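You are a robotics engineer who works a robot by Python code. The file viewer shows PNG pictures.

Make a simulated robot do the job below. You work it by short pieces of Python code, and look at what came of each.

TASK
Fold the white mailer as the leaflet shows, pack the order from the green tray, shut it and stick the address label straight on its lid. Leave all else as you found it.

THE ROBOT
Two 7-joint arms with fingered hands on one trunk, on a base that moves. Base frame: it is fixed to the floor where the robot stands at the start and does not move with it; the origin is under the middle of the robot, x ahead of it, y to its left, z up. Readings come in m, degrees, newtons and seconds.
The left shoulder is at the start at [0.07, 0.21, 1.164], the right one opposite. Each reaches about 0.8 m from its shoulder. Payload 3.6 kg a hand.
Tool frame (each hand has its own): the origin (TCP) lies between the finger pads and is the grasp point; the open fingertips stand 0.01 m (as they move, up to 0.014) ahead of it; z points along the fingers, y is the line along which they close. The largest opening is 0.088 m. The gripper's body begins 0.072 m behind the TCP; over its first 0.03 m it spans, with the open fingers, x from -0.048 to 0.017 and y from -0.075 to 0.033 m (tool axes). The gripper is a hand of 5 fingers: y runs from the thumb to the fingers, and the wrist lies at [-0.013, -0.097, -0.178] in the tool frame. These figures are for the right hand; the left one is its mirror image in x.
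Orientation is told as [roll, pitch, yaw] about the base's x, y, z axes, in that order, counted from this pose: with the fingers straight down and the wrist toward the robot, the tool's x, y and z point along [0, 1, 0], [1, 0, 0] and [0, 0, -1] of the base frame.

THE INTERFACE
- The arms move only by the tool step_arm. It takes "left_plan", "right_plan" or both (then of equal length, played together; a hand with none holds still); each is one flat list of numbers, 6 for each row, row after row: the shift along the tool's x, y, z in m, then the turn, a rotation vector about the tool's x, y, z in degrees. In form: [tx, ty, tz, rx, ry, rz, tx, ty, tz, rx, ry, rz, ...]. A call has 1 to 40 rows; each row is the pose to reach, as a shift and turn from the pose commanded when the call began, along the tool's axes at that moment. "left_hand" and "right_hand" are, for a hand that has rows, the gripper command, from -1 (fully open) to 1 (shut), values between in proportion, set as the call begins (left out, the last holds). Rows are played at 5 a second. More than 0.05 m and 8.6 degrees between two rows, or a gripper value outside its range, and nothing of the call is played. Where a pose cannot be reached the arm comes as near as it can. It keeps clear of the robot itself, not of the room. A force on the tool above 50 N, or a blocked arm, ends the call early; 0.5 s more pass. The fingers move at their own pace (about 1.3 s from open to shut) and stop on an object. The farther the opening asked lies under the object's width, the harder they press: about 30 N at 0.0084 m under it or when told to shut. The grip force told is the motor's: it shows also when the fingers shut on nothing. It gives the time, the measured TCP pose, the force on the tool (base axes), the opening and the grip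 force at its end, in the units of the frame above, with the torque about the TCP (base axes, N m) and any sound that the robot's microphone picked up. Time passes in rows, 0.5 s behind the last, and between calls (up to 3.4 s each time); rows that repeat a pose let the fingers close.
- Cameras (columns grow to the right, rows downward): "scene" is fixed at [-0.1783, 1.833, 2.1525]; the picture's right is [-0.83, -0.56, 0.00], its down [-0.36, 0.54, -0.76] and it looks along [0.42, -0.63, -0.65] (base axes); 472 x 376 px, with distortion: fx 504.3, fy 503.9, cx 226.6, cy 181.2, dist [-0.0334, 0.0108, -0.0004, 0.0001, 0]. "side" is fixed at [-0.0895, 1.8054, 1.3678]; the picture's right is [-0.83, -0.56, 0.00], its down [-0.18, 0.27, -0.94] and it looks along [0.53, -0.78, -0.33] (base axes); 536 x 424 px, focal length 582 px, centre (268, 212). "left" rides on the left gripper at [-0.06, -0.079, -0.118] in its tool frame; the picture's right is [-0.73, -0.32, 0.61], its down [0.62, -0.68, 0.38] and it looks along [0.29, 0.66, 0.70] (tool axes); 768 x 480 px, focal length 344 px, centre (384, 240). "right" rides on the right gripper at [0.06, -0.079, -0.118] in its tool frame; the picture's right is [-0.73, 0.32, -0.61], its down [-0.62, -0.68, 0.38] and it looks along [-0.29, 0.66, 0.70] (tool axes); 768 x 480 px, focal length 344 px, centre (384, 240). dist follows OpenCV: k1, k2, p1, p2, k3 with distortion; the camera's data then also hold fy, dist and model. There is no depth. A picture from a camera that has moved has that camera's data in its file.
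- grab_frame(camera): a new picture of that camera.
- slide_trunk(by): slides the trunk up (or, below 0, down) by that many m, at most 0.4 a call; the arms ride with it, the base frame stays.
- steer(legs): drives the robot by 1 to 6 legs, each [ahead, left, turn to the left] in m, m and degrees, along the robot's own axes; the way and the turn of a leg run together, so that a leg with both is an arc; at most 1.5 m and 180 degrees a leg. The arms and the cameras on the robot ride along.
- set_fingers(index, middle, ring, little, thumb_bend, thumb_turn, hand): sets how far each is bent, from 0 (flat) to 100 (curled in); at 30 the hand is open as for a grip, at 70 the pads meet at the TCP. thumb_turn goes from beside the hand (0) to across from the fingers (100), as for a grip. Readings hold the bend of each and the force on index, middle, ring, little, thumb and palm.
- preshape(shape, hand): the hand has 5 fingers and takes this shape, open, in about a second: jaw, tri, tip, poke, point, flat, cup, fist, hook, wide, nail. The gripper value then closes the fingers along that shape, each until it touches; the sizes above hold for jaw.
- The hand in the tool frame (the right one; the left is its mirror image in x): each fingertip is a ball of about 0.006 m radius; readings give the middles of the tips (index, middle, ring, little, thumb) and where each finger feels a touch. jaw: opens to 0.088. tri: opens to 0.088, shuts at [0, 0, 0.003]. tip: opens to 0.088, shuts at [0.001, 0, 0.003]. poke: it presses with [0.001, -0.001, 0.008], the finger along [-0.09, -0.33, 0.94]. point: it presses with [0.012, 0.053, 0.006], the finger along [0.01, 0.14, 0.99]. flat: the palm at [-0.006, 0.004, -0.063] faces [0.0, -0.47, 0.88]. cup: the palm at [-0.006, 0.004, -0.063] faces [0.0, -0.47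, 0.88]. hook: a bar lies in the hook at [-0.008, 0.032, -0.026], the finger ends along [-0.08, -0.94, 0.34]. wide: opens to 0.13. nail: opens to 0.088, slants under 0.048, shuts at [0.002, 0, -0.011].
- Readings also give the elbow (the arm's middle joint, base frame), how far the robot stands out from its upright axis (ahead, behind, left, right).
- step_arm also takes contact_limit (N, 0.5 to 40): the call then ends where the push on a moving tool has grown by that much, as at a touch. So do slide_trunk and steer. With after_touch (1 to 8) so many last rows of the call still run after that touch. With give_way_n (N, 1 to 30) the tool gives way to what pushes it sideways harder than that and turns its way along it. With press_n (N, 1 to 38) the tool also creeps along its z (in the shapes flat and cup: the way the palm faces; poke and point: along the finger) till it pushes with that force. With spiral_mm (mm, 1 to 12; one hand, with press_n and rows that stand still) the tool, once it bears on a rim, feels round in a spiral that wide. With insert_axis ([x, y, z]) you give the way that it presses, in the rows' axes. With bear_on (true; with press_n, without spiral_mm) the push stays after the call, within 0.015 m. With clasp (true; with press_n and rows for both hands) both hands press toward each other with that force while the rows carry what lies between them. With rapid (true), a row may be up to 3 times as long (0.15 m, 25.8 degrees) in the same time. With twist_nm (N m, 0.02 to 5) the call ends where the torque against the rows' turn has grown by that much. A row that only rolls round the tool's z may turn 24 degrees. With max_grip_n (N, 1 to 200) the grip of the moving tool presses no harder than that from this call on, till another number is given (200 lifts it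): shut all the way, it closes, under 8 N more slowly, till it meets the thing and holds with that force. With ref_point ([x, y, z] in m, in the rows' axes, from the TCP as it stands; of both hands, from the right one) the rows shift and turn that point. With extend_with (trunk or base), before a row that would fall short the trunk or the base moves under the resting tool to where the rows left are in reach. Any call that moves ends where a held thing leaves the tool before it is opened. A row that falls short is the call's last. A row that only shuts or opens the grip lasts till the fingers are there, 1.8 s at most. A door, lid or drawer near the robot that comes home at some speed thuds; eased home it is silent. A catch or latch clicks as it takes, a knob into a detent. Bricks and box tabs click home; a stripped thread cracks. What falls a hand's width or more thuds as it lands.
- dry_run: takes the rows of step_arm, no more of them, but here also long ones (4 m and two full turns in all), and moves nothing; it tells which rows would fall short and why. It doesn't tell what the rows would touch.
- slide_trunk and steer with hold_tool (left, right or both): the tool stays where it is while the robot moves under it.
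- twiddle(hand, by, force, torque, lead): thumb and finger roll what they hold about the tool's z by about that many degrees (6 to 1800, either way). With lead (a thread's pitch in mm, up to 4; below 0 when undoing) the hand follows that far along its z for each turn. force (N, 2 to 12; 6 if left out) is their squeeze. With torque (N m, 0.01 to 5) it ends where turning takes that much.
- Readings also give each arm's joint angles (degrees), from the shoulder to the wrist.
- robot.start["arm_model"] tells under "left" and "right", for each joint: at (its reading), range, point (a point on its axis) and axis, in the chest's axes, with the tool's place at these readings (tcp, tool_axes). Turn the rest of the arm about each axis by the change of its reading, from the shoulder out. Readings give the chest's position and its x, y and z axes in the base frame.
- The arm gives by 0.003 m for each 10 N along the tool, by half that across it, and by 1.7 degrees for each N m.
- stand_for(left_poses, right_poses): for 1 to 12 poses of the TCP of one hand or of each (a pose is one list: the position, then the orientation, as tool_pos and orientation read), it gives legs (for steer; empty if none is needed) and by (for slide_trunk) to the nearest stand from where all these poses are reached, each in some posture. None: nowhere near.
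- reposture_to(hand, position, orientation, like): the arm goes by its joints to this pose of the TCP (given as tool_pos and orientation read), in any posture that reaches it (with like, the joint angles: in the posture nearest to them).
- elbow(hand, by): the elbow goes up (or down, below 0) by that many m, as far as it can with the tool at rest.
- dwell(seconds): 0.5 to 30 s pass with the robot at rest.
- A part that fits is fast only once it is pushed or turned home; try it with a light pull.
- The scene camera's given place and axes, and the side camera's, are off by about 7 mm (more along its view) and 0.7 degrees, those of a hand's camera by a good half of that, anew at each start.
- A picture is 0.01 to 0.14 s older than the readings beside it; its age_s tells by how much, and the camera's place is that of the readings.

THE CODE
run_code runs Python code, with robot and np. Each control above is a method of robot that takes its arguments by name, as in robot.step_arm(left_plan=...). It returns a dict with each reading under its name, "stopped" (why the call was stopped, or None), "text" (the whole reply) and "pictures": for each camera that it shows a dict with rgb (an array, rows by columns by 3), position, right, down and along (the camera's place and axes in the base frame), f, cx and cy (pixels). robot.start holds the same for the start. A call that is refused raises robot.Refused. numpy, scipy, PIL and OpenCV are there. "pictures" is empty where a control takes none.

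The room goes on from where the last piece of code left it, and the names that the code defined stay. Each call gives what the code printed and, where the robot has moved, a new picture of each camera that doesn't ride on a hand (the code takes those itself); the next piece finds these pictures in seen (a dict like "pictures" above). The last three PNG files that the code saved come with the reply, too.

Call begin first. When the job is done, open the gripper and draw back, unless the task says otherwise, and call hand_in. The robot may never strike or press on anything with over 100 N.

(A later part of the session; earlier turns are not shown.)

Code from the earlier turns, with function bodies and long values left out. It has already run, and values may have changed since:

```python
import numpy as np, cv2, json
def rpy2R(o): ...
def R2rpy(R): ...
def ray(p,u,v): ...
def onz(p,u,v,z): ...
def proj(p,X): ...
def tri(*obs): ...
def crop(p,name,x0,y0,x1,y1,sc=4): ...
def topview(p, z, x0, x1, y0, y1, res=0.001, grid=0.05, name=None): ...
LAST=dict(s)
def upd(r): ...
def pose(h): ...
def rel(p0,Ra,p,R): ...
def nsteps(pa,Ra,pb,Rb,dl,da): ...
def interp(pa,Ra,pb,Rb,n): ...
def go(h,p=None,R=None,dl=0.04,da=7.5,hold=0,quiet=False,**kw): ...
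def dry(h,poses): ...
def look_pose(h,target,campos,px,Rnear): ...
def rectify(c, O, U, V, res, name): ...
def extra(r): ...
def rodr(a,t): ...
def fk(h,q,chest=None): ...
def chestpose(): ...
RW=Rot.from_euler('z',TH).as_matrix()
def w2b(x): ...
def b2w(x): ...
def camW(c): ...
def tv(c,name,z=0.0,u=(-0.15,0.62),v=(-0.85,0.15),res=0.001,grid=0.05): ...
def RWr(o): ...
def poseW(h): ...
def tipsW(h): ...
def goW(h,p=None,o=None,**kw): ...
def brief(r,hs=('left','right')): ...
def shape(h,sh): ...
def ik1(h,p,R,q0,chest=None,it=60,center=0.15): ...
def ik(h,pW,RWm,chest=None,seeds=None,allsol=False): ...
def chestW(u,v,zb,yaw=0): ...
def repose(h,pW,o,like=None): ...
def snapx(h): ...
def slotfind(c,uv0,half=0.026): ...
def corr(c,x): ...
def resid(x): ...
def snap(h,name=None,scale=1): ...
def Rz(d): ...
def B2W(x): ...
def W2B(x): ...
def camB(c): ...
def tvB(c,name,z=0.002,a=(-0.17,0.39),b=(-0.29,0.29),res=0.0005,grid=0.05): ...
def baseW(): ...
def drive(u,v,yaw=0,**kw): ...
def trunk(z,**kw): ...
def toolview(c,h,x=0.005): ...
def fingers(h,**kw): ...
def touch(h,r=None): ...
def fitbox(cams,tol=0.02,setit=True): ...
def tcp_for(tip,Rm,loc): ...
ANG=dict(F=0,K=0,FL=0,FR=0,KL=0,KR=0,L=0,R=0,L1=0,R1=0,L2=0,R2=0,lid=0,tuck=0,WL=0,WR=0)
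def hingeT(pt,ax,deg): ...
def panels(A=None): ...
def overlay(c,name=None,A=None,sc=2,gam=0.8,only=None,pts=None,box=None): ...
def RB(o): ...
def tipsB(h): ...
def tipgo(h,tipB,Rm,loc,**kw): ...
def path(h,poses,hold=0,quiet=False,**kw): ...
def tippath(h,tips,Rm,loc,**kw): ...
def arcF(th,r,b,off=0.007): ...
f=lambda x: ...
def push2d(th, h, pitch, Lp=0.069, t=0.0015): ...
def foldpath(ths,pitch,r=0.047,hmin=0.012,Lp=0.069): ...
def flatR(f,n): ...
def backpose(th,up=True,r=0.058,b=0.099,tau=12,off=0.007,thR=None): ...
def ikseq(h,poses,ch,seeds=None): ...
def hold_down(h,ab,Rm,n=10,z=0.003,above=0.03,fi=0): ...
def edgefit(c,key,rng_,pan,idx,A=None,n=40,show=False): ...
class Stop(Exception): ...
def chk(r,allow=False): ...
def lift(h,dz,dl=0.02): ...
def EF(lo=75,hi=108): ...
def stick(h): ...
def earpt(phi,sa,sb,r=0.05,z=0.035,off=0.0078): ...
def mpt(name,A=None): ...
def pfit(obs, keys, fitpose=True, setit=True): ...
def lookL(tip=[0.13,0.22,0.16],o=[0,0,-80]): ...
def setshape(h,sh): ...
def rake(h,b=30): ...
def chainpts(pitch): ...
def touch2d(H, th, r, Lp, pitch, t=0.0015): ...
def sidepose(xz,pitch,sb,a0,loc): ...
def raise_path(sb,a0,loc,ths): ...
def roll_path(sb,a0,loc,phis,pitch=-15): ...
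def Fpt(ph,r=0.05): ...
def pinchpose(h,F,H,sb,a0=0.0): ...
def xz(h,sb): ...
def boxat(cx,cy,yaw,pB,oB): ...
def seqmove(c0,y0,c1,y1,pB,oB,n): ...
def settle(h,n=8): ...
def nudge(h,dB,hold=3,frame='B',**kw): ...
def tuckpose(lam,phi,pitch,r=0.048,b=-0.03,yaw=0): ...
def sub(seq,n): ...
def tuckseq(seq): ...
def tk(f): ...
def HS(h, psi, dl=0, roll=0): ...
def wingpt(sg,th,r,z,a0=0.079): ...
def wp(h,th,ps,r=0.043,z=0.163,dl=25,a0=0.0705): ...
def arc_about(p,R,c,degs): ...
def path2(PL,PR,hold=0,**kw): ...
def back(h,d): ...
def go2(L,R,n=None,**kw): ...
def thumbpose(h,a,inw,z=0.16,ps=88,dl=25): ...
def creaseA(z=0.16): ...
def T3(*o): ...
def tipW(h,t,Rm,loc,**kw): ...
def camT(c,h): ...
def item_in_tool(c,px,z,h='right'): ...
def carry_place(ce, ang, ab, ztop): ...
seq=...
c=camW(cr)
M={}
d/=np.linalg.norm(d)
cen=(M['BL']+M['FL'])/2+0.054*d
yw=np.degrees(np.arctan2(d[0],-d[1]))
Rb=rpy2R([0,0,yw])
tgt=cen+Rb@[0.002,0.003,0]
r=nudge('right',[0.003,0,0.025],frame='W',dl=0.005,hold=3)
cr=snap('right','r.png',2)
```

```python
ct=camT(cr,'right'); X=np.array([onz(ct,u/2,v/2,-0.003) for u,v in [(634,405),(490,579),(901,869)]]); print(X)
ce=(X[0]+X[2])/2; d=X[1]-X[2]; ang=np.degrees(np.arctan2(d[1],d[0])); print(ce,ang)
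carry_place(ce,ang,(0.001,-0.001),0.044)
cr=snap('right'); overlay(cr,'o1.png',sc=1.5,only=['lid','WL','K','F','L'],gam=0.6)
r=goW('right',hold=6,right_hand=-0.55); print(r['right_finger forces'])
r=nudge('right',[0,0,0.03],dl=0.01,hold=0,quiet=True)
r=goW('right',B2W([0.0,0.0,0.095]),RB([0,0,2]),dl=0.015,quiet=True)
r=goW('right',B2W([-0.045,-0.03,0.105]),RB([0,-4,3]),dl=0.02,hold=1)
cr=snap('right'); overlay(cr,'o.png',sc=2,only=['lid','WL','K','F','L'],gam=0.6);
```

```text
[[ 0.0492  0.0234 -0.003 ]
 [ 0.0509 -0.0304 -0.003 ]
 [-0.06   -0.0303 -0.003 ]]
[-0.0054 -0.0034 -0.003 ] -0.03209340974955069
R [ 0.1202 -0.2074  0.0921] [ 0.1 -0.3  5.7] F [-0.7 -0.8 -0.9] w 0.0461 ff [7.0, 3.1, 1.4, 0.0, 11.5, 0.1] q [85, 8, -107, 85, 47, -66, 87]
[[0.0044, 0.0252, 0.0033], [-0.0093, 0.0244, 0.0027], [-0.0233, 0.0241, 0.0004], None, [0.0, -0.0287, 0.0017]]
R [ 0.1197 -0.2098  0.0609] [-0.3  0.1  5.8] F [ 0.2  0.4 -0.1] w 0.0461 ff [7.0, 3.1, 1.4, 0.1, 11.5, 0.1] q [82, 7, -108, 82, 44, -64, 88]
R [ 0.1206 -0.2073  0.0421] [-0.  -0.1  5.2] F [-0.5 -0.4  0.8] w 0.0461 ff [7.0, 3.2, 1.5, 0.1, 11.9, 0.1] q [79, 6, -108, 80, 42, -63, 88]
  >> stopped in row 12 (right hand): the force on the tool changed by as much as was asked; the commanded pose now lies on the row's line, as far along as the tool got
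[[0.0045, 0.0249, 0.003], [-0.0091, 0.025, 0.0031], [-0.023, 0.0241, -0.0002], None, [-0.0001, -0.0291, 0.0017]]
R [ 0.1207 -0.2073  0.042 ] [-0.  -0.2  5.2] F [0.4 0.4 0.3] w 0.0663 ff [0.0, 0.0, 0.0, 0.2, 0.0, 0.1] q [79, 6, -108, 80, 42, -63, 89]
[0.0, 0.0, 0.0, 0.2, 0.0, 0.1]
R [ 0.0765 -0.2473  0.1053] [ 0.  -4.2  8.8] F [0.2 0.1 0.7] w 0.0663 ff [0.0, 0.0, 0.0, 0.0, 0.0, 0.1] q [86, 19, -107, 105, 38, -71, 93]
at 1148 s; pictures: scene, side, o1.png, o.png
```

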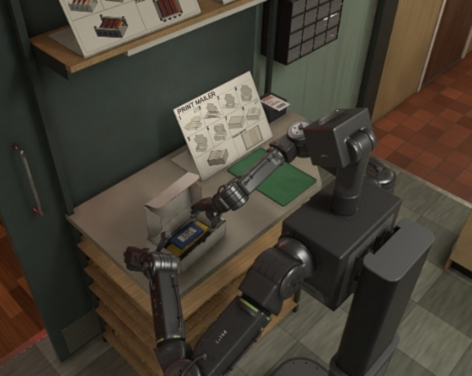

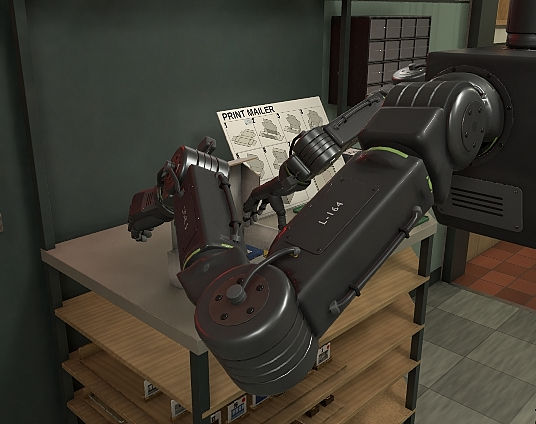

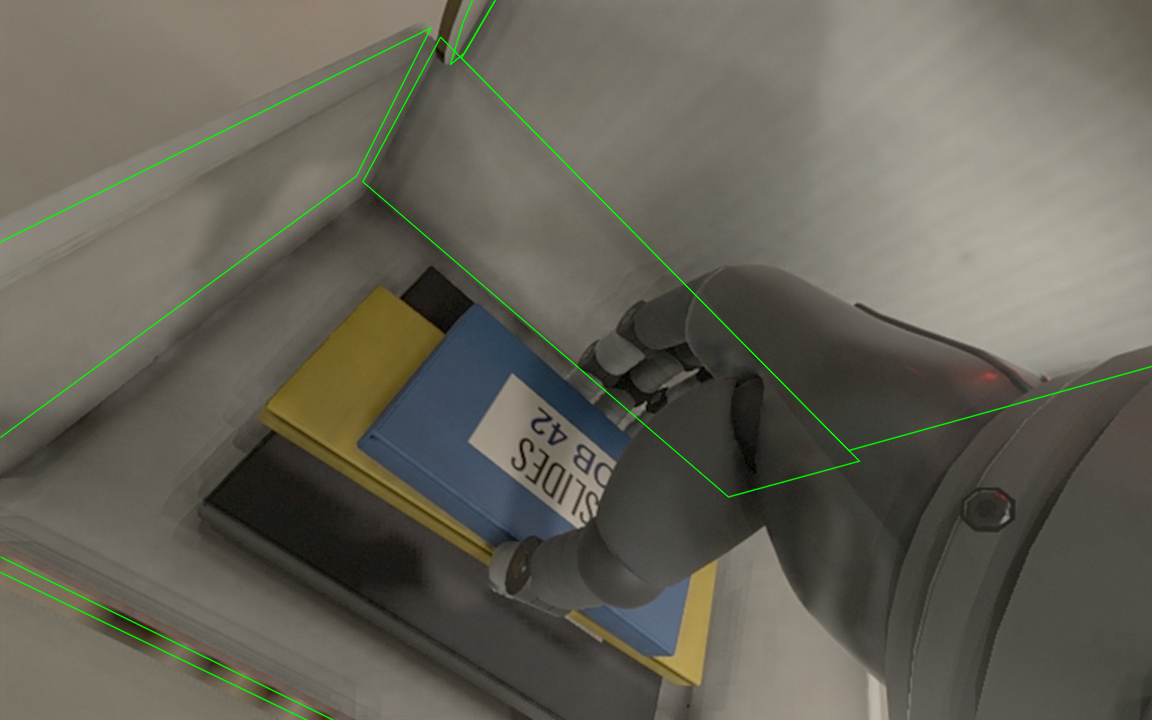

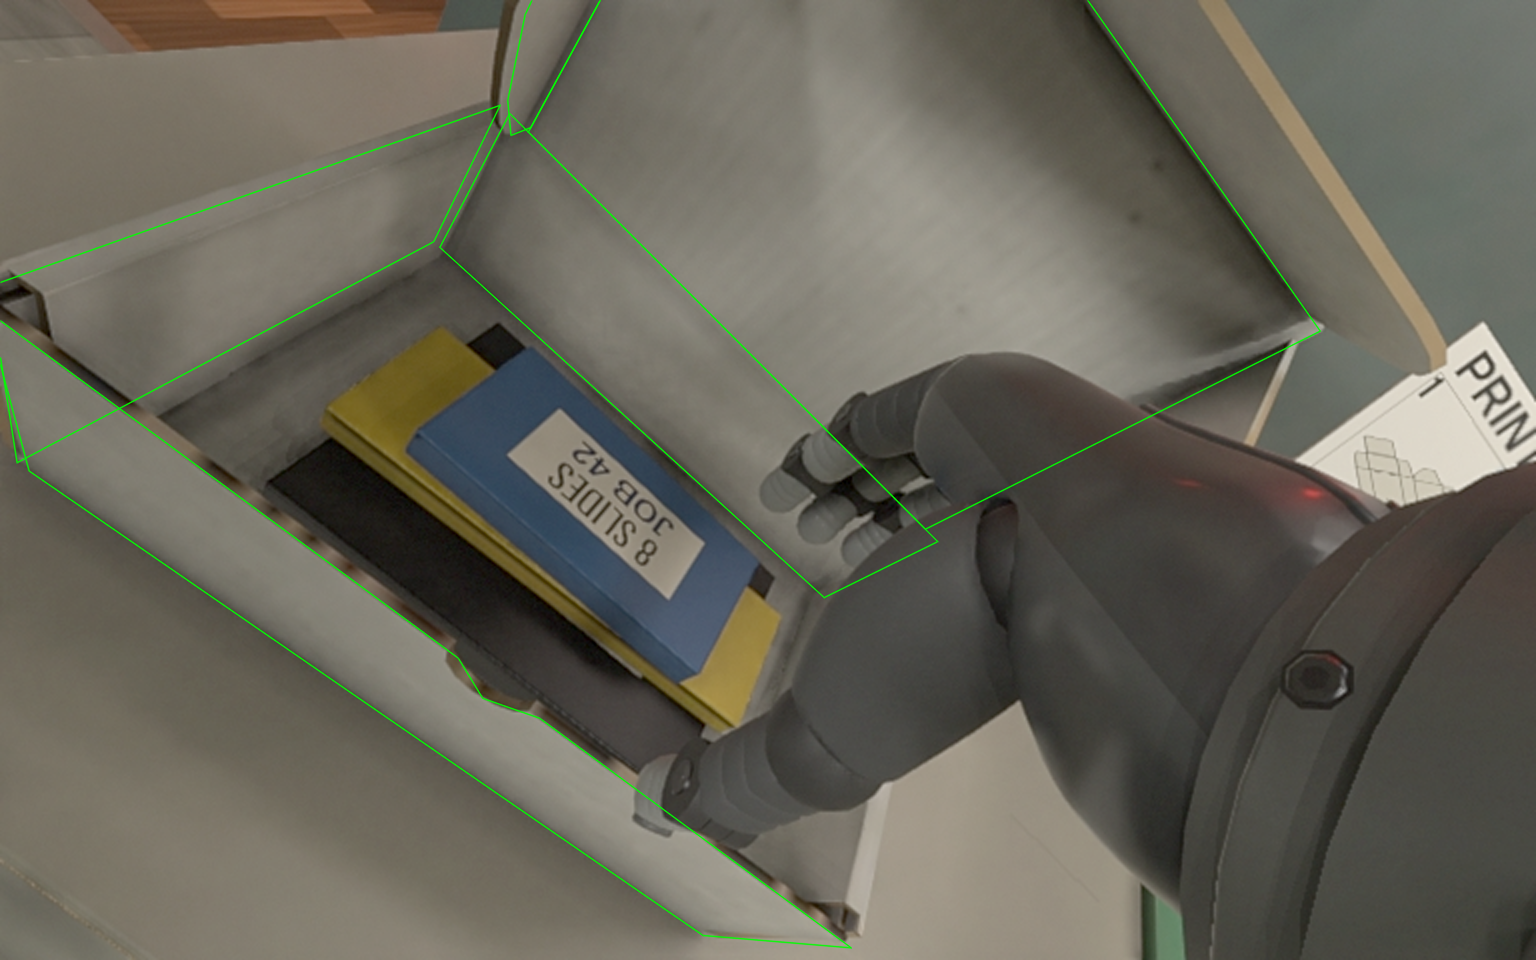

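```python
r=goW('right',B2W([-0.07,-0.10,0.16]),RB([0,-14,3]),dl=0.02,quiet=True)
setshape('left','point')
Rl=RB([0,-8,-78]); locL=np.array(LAST['left_fingertips'][0])
print(ikseq('left',[(tcp_for(B2W([-0.035,0.1145,z]),Rl,locL),Rl) for z in (0.14,0.08)],None,[LAST['left_joint angles']]))
r=tipgo('left',[-0.035,0.16,0.16],Rl,locL,quiet=True)
r=tipgo('left',[-0.035,0.1145,0.105],Rl,locL,dl=0.02,hold=2); print(tipsB('left')[0])
cl=snap('left'); overlay(cl,'l.png',sc=2,only=['lid','WL','K','F','L','R'],gam=0.7,pts=[[-0.035,0.1075,0.073],[-0.035,0.118,0.073],[-0.071,0.1075,0.073],[-0.075,0.118,0.073]]);
```

```text
left point [29.0, 100.0, 100.0, 100.0, 99.0, 88.0] [[-0.0106, 0.0526, 0.0001], [0.0079, -0.0059, -0.0496], [0.02, -0.0082, -0.0529], [0.0311, -0.0088, -0.0561], [-0.0153, 0.0258, -0.0222]]
(20.9, [[49, 60, -53, 97, 104, -60, -51], [46, 58, -59, 92, 106, -54, -58]])
L [ 0.0663 -0.0506  0.0987] [ -0.   -8.  -72.1] F [-0.5 -0.7 -0.6] w 0.0002 ff [0.1, 0.1, 0.0, 0.0, 0.1, 0.0] q [37, 54, -41, 95, 97, -64, -52]
[-0.0334  0.1129  0.1059]
at 1158 s; pictures: scene, side, l.png
```

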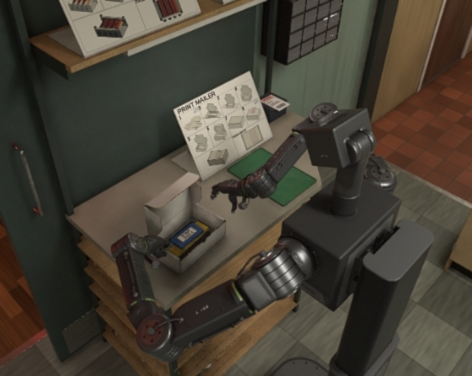

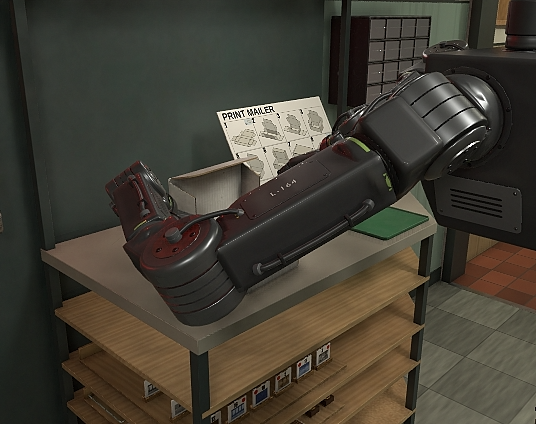

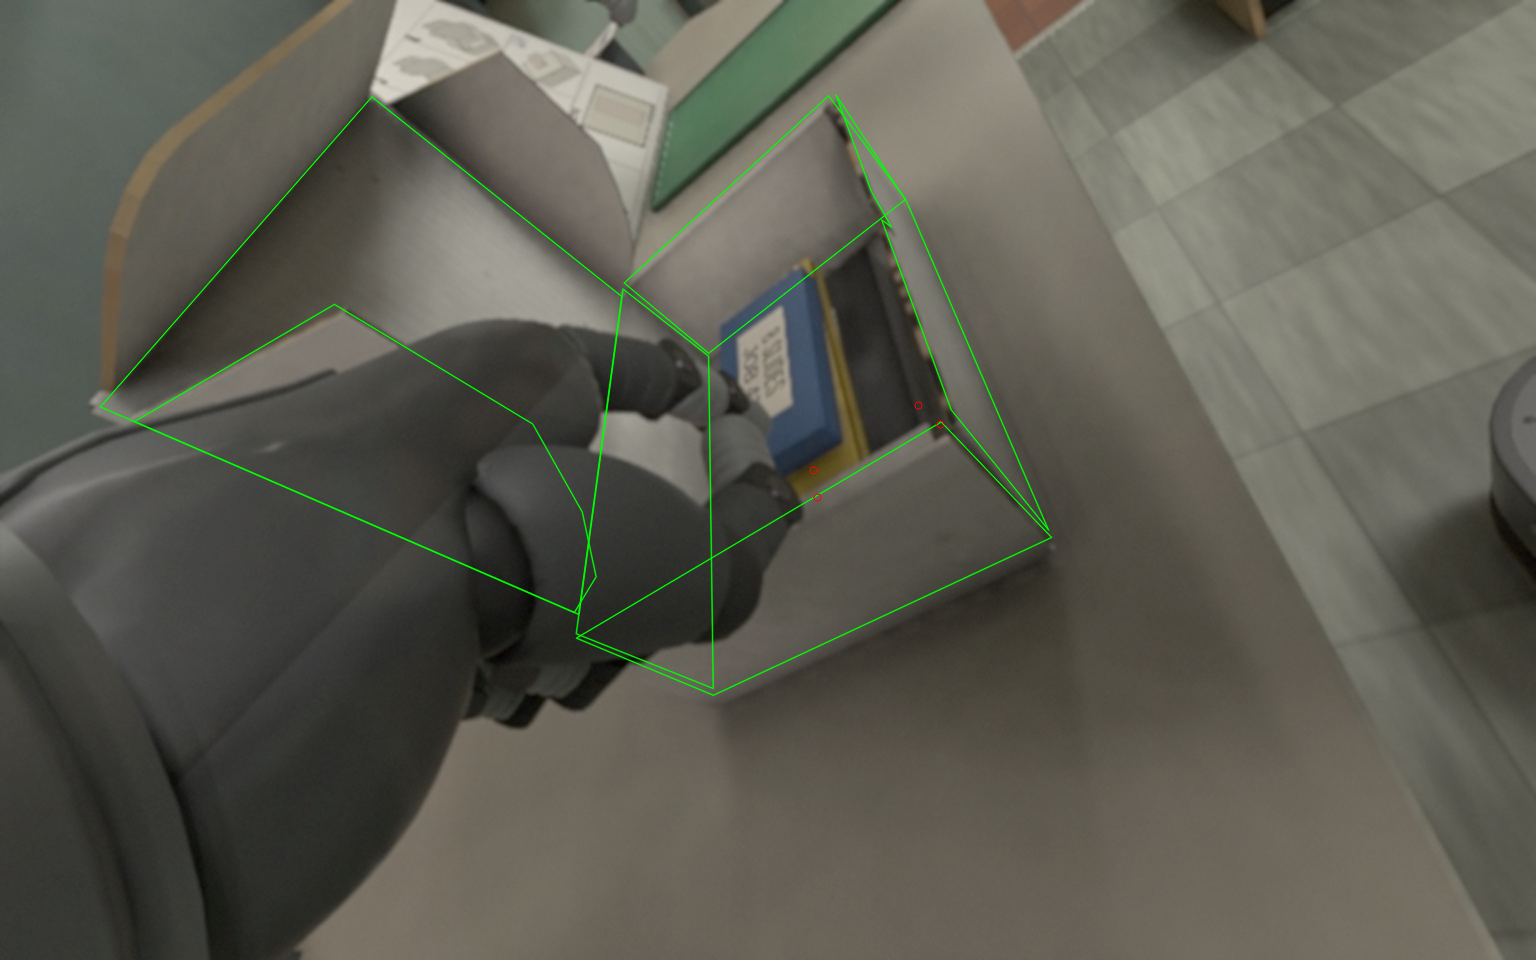

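```python
overlay(cl,'l.png',sc=8,only=['L'],gam=0.7,box=(370,170,500,280),pts=[[-0.05,b,0.072] for b in (0.105,0.11,0.115,0.12,0.125)])
r=tipgo('left',[-0.035,0.1175,0.09],Rl,locL,dl=0.008,hold=1,quiet=True)
r=tipgo('left',[-0.035,0.1175,0.072],Rl,locL,dl=0.002,contact_limit=2); print(tipsB('left')[0],touch('left'))
cl=snap('left'); overlay(cl,'l2.png',sc=5,only=['L'],gam=0.7,box=(320,130,560,320),pts=[[-0.05,b,0.072] for b in (0.105,0.11,0.115,0.12,0.125)])
cr=snap('right'); overlay(cr,'o.png',sc=2,only=['lid','WL','K','F','L'],gam=0.6);
```

```text
L [ 0.0638 -0.0455  0.0696] [ -0.2  -7.7 -72.6] F [0.2 0.3 1.7] w 0.0002 ff [1.3, 0.0, 0.0, 0.1, 0.1, 0.0] q [35, 53, -41, 92, 97, -63, -57]
  >> stopped in row 10 (left hand): the force on the tool changed by as much as was asked; the commanded pose now lies on the row's line, as far along as the tool got
[-0.0359  0.1181  0.0766] [[-0.0117, 0.0531, 0.0051], None, None, None, None]
at 1161 s; pictures: scene, side, l.png, l2.png, o.png
```

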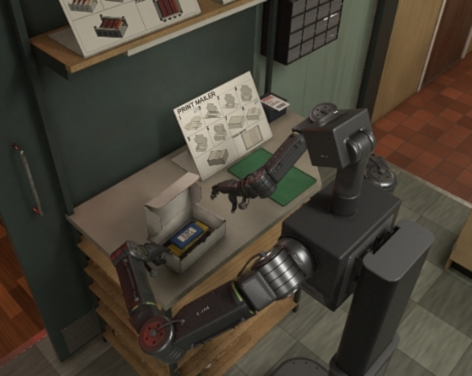

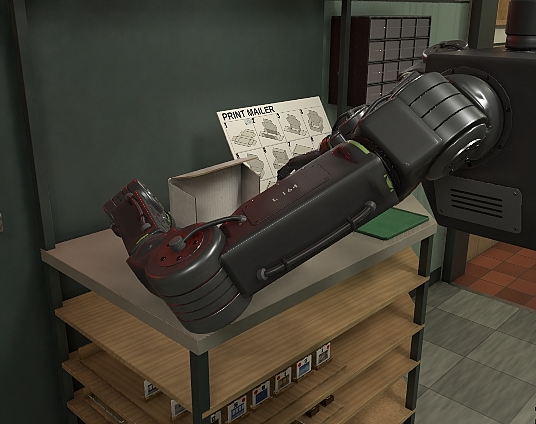

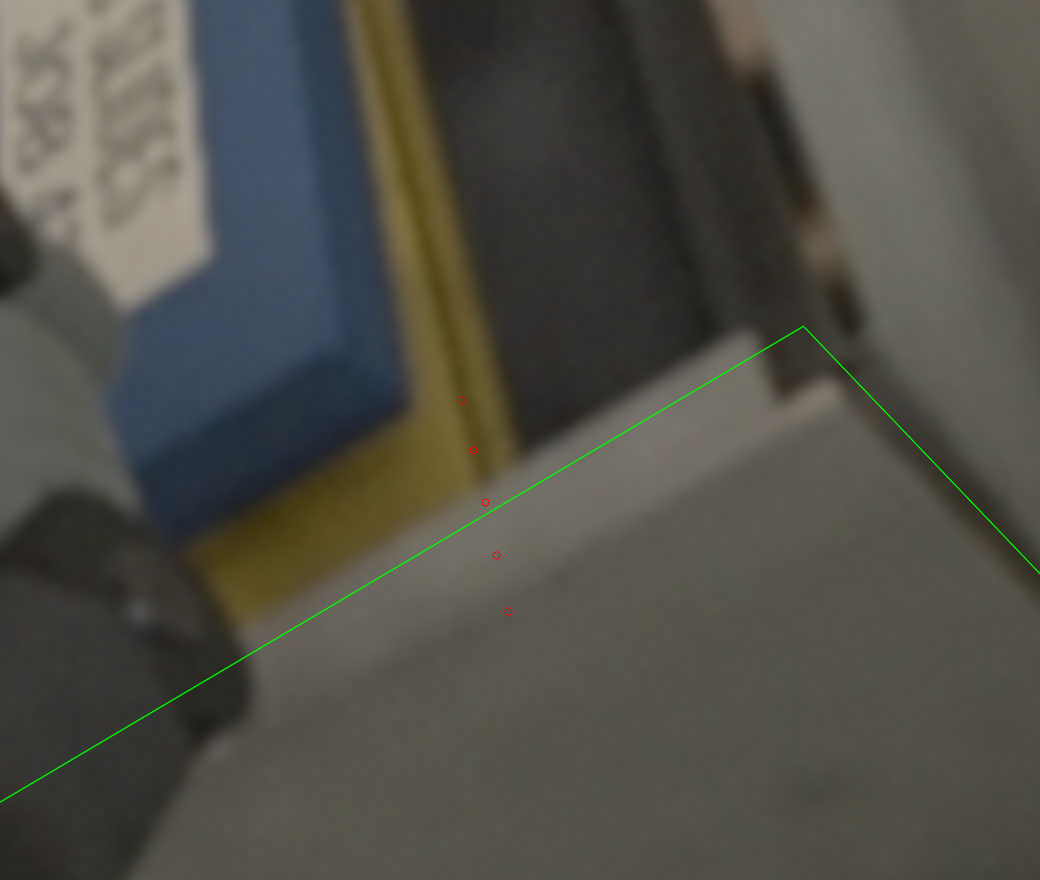

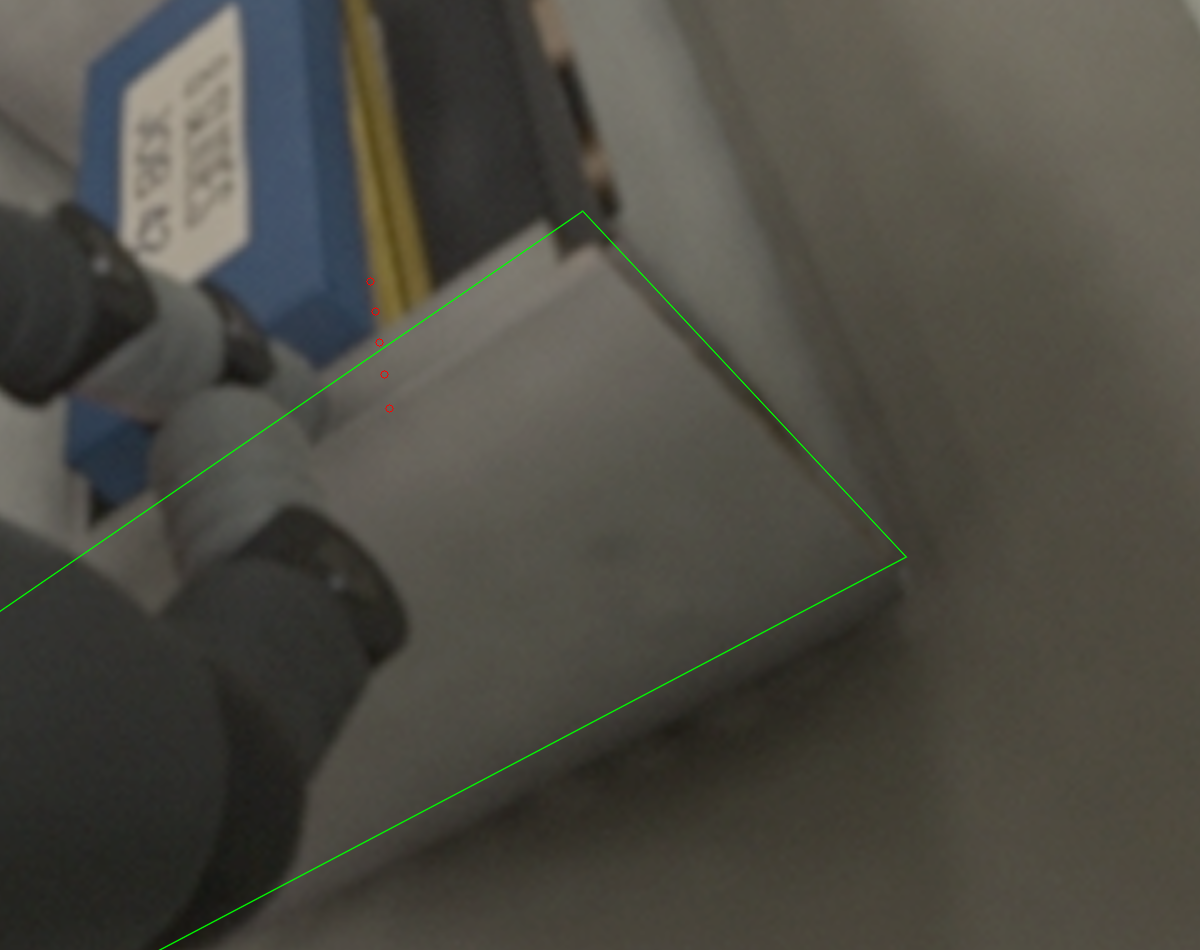

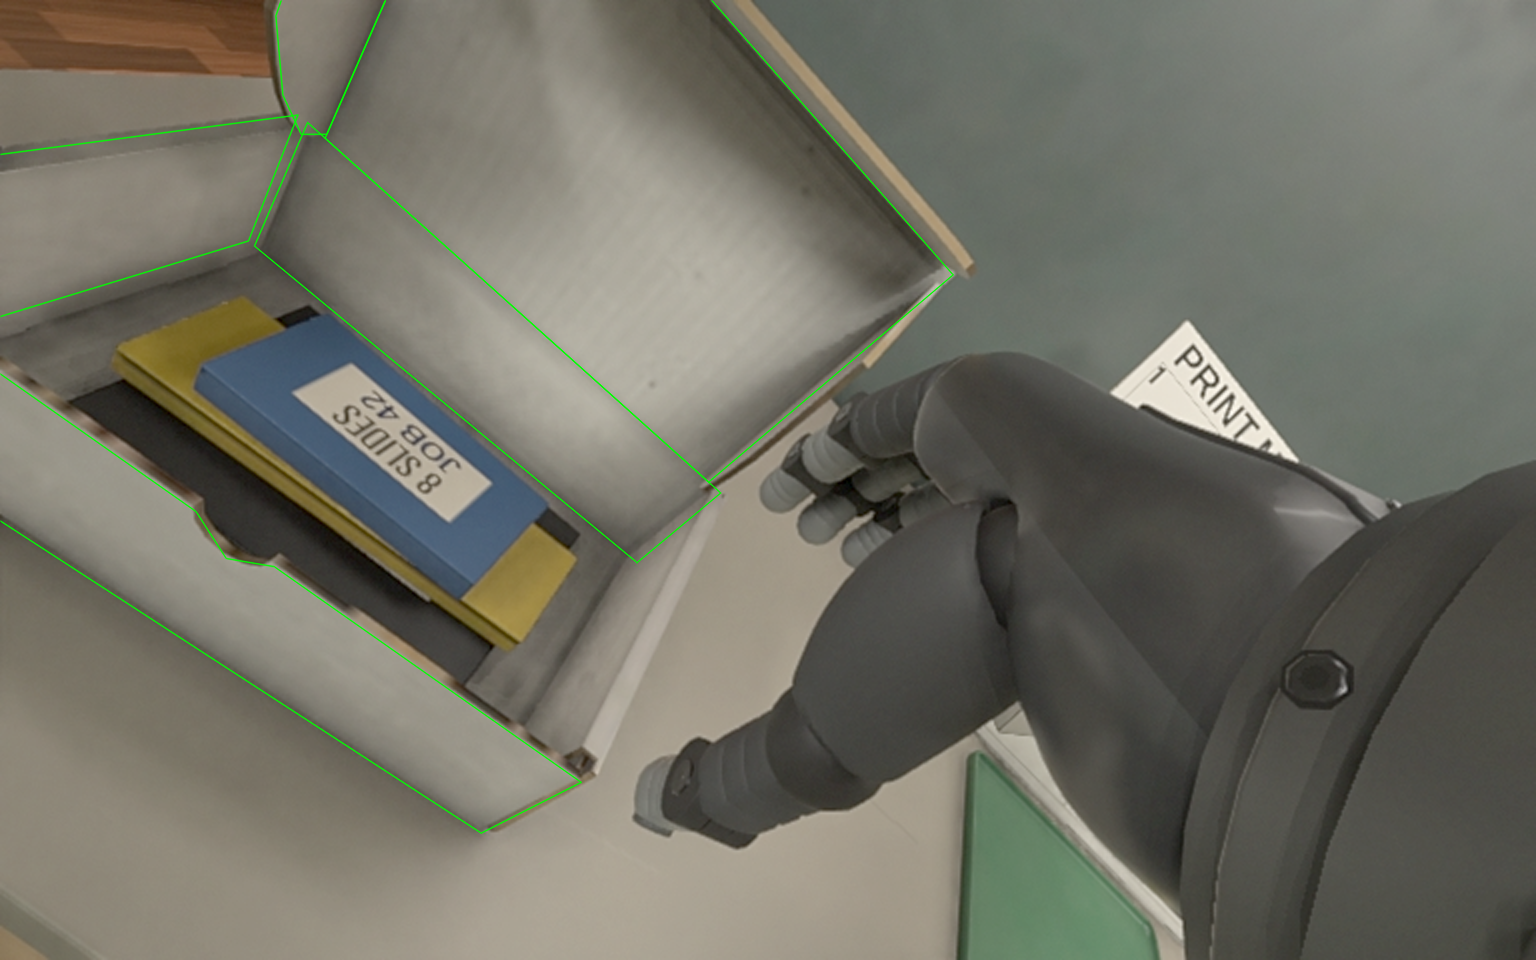

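```python
r=goW('left',hold=6,press_n=8,bear_on=True,insert_axis=[float(x) for x in poseW('left')[1].T@np.array([0,0,-1.])]); print(tipsB('left')[0],touch('left'))
Hn=np.array([0.077,0.071])
def lidpt(al,s,n):
    a=np.radians(al); d=np.array([-np.cos(a),np.sin(a)]); nn=np.array([np.sin(a),np.cos(a)]); return Hn+(0.144-s)*d+n*nn
def fingpose(al,s,n,pitch,loc,b=-0.005):
    q=lidpt(al,s,n); Rm=RB([0,pitch,0]); return tcp_for(B2W([q[0],b,q[1]]),Rm,loc),Rm
locM=np.array([-0.009,0.05,0.003])
seq=[fingpose(90,-0.03,0.02,-12,locM),fingpose(90,0.02,0.02,-5,locM),fingpose(70,0.02,0.007,-8,locM),fingpose(40,0.03,0.007,-10,locM),fingpose(26,0.05,0.007,-14,[-0.009,0.034,0.003]),fingpose(10,0.05,0.007,-14,locM),fingpose(0,0.02,0.007,-10,locM)]
print([np.round(W2B(p),3) for p,R in seq])
print(dry('right',[(w2b(p),RW@R) for p,R in [(B2W([-0.07,-0.05,0.27]),RB([0,-14,0]))]+seq])['text'][:700])
```

```text
L [ 0.0645 -0.0457  0.0682] [ -0.3  -8.5 -72.4] F [0.8 1.6 8.3] w 0.0002 ff [8.2, 0.1, 0.0, 0.1, 0.0, 0.0] q [34, 53, -41, 92, 97, -62, -57]
[-0.036   0.1169  0.077 ] [[-0.0135, 0.056, 0.0031], None, None, None, None]
[array([0.047, 0.004, 0.238]), array([0.047, 0.004, 0.194]), array([-0.009,  0.004,  0.186]), array([-0.056,  0.004,  0.144]), array([-0.038,  0.004,  0.113]), array([-0.064,  0.004,  0.085]), array([-0.097,  0.004,  0.072])]
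every row is in reach
right fingertips at the last pose, as now bent (base frame): [[0.516, 0.944, 0.927], [0.515, 0.931, 0.927], [0.513, 0.917, 0.93], [0.509, 0.905, 0.942], [0.436, 0.946, 0.914]]
at 1163 s; pictures: scene, side
```

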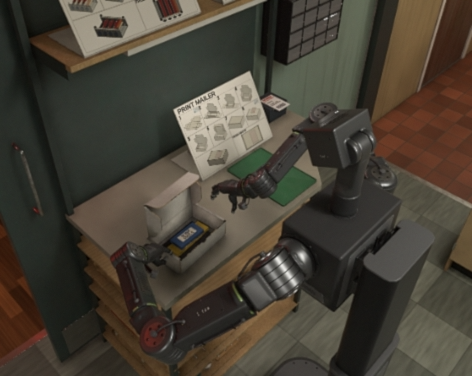

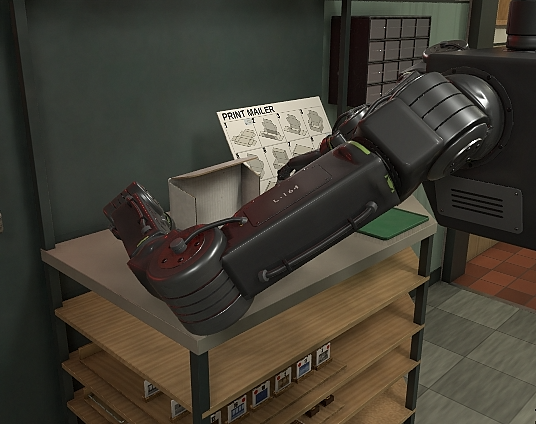

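```python
r=chk(path('right',[(B2W([-0.07,-0.05,0.27]),RB([0,-14,0])),fingpose(90,-0.055,0.018,-10,locM)],hold=2,right_hand=-1))
r=chk(path('right',[fingpose(90,-0.03,0.018,-7,locM),fingpose(90,-0.005,0.018,-5,locM),fingpose(90,0.018,0.018,-5,locM)],hold=1)); print(tipsB('right'))
r=path('right',[fingpose(al,0.018,0.008,-6,locM) for al in range(90,59,-3)],hold=2); brief(r,('left',)); print(touch('right'))
ANG.update(lid=31.6)
cr=snap('right'); overlay(cr,'o.png',sc=1.5,only=['lid','WL','WR','K','F','L','tuck'],gam=0.6); cl=snap('left'); overlay(cl,'l.png',sc=2,only=['lid','WL','WR','K','F','L','tuck'],gam=0.7);
```

```text
R [ 0.1611 -0.2035  0.2655] [ 0.1 -9.9  5.3] F [-0.  -0.3 -1.5] w 0.0878 ff [0.1, 0.0, 0.0, 0.0, 0.0, 0.1] q [110, 7, -110, 86, 63, -63, 86]
R [ 0.1591 -0.2037  0.1951] [-0.5 -5.3  6. ] F [ 0.3  0.2 -0.3] w 0.0878 ff [0.0, 0.0, 0.0, 0.1, 0.0, 0.0] q [103, 5, -113, 82, 61, -60, 85]
[[ 0.0929  0.0096  0.1976]
 [ 0.0945 -0.0048  0.1977]
 [ 0.0926 -0.0182  0.2005]
 [ 0.0905 -0.0305  0.2154]
 [-0.0069  0.0043  0.1898]]
R [ 0.0883 -0.211   0.1811] [ 0.2 -6.1  5.5] F [2.3 0.6 1.3] w 0.0882 ff [1.5, 0.5, 0.0, 0.0, 0.0, 0.1] q [105, 9, -114, 102, 54, -67, 102]
L [ 0.064  -0.0452  0.069 ] [ -0.5  -8.6 -72.5] F [-0.7  0.7  8. ] w 0.0002 ff [8.5, 0.0, 0.0, 0.0, 0.0, 0.0] q [34, 53, -41, 92, 97, -62, -57]
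[[0.0062, 0.0393, -0.0103], [-0.0108, 0.045, 0.0047], None, None, None]
at 1169 s; pictures: scene, side, o.png, l.png
```

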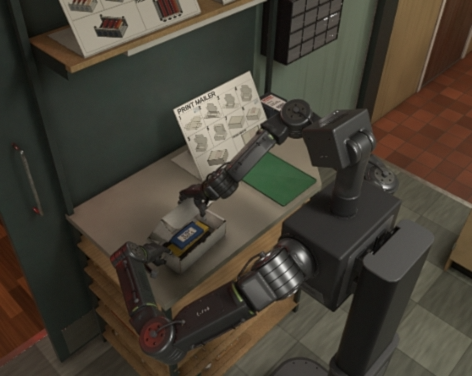

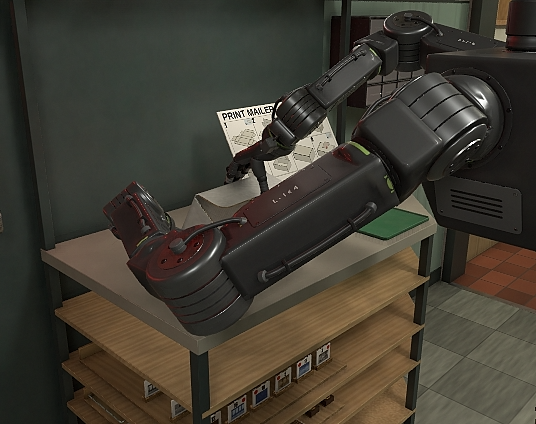

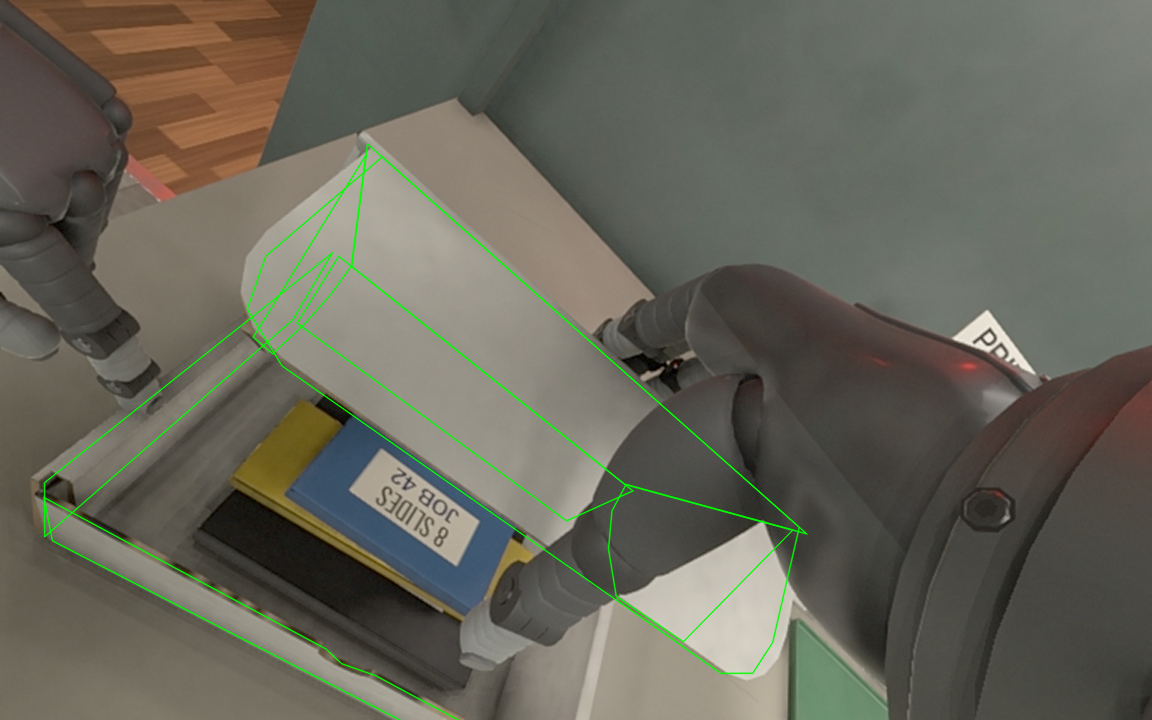

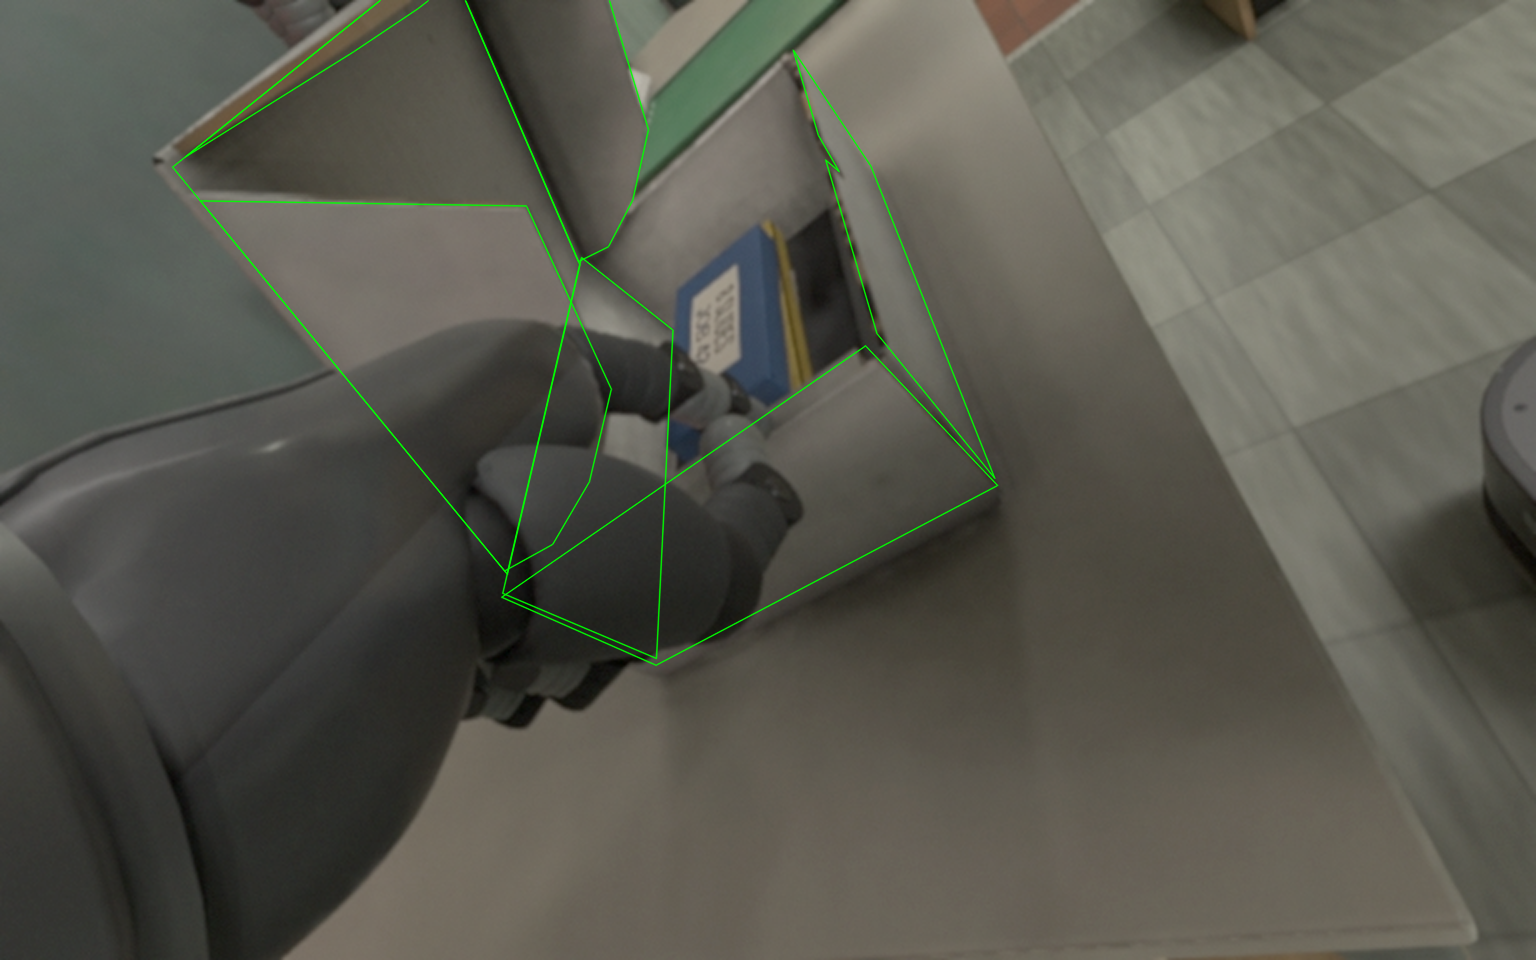

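```python
als=np.linspace(60,37,9)[1:]
r=chk(path('right',[fingpose(al,0.018+0.022*(i+1)/8,0.008,-5,locM) for i,al in enumerate(als)],hold=2)); brief(r,('left',)); print(touch('right'))
ANG.update(lid=54.6)
cr=snap('right'); overlay(cr,'o.png',sc=1.5,only=['lid','WL','WR','K','F','L','tuck'],gam=0.6); cl=snap('left'); overlay(cl,'l.png',sc=2,only=['lid','WL','WR','K','F','L','tuck'],gam=0.7);
```

```text
R [ 0.0636 -0.2153  0.1413] [ 0.3 -4.7  5.4] F [1.1 0.6 1.8] w 0.0871 ff [1.5, 0.6, 0.0, 0.0, 0.0, 0.0] q [102, 8, -117, 105, 49, -68, 107]
L [ 0.0642 -0.0455  0.0689] [ -0.3  -8.4 -72.5] F [ 0.5 -0.3  8.1] w 0.0805 ff [7.9, 0.1, 0.1, 0.1, 0.1, 0.0] q [34, 53, -41, 92, 97, -62, -57]
[[0.0052, 0.0449, 0.0059], [-0.0088, 0.0468, 0.0069], None, None, None]
at 1172 s; pictures: scene, side, o.png, l.png
```

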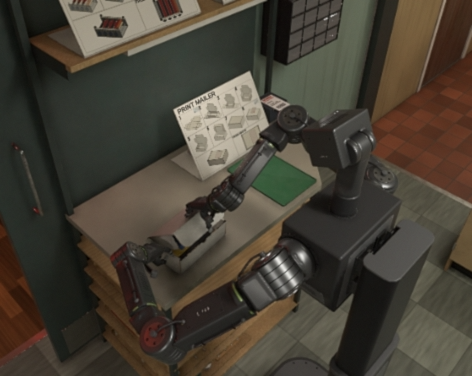

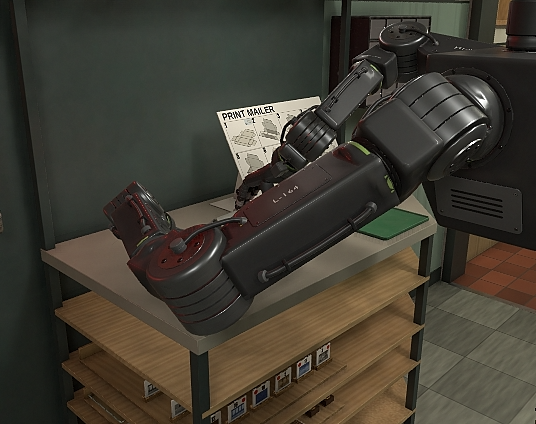

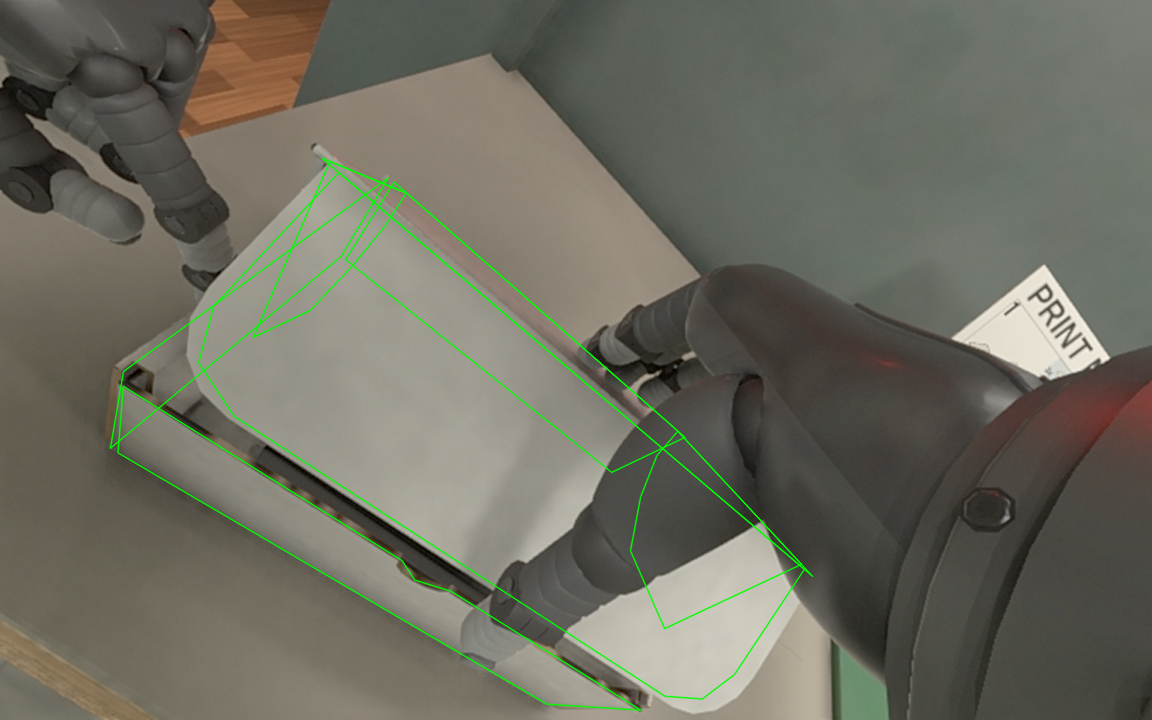

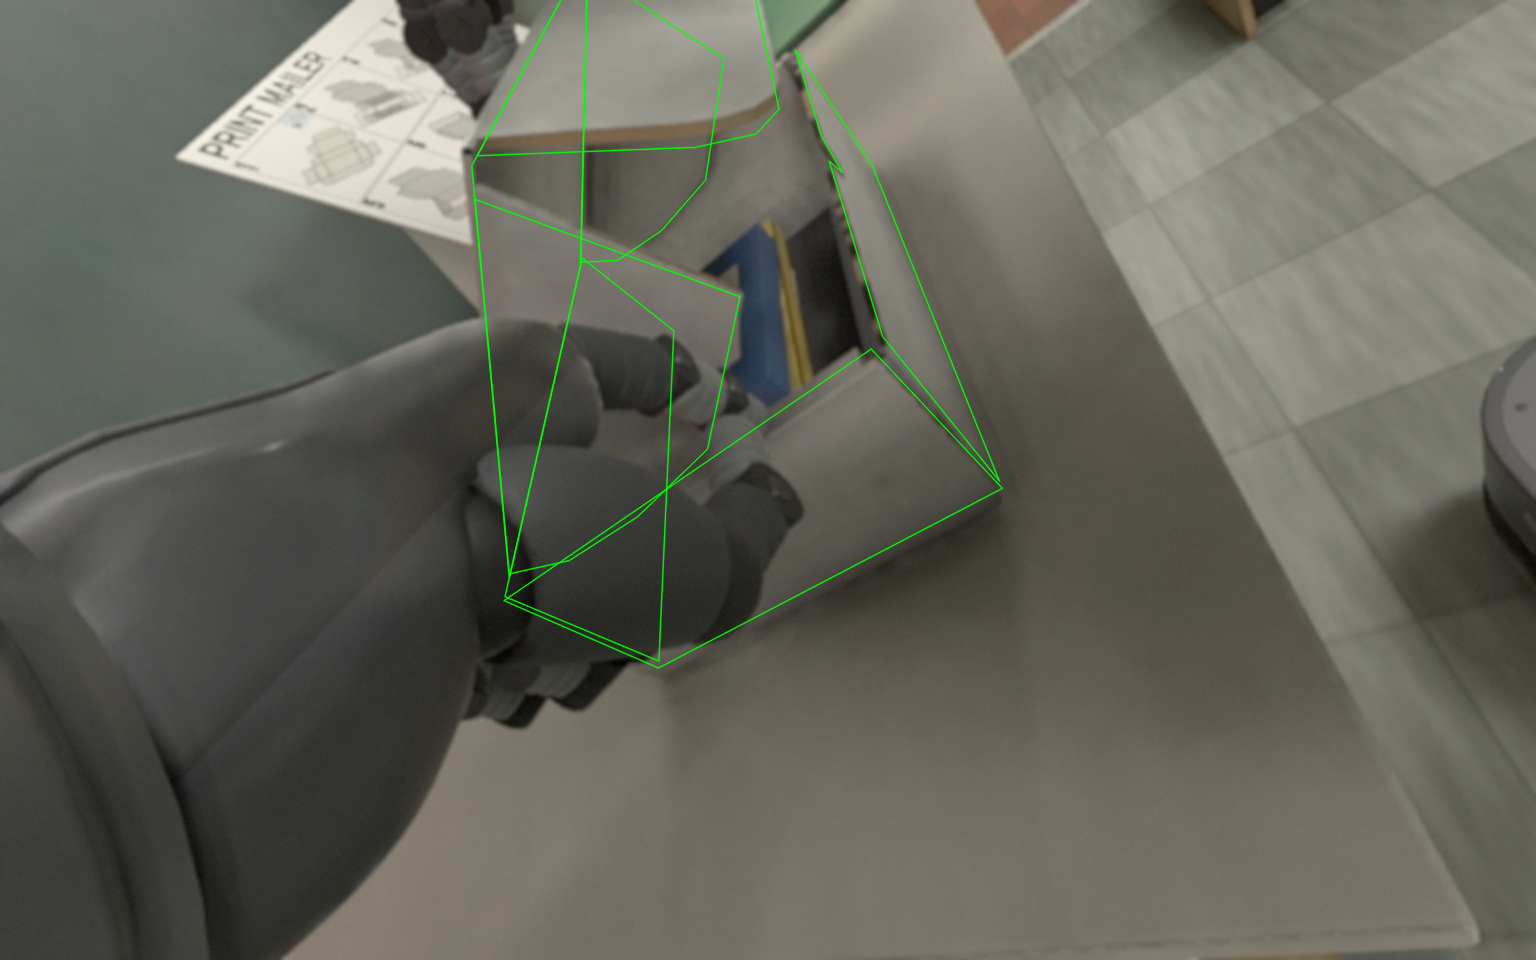

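```python
def cgrip(al,ph,r=0.038,s=0.045,b=0.0):
    F=lidpt(al,s,0.0075); C=lidpt(al,0,0); g=np.radians(al+90-ph)
    Tt=C+r*np.array([-np.sin(g),-np.cos(g)])+0.009*np.array([-np.cos(g),np.sin(g)])
    d=F-Tt; pitch=-np.degrees(np.arctan2(d[1],d[0])); L=np.linalg.norm(d); m=(F+Tt)/2
    Rm=RB([0,pitch,0]); return (tcp_for(B2W([m[0],b,m[1]]),Rm,[0,0,0.003]),Rm),L,pitch
P,L,pt=cgrip(35,104); print(W2B(P[0]),L,pt)
g=1-(L-0.013)/0.044; print(g)
r=path('right',interp(*poseW('right'),*P,5),hold=4,right_hand=float(g)); brief(r,('left',)); print(touch('right'),tipsB('right')[[0,1,4]])
ANG.update(lid=56.6,tuck=104)
cr=snap('right'); overlay(cr,'o.png',sc=1.5,only=['lid','K','F','L','tuck'],gam=0.6); cl=snap('left'); overlay(cl,'l.png',sc=2,only=['lid','WL','K','F','L','tuck'],gam=0.7);
```

```text
[-0.032  -0.      0.1306] 0.06442472099447515 -11.263425730885903
-0.16874365896534438
R [ 0.0855 -0.2147  0.1301] [ -0.3 -11.2   5.9] F [-1.4 -0.5  0.8] w 0.0668 ff [1.9, 0.1, 0.4, 0.0, 2.6, 0.0] q [99, 7, -120, 103, 40, -69, 111]
L [ 0.064  -0.0452  0.0692] [ -0.3  -8.5 -72.5] F [0.6 0.8 7.5] w 0.0 ff [8.4, 0.0, 0.1, 0.0, 0.0, 0.0] q [34, 53, -41, 92, 97, -62, -57]
[[0.0051, 0.0369, 0.0067], None, None, None, [-0.0003, -0.03, 0.0049]] [[ 0.0086  0.0059  0.1331]
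 [ 0.011  -0.0089  0.1341]
 [-0.0644  0.0004  0.1211]]
at 1174 s; pictures: scene, side, o.png, l.png
```

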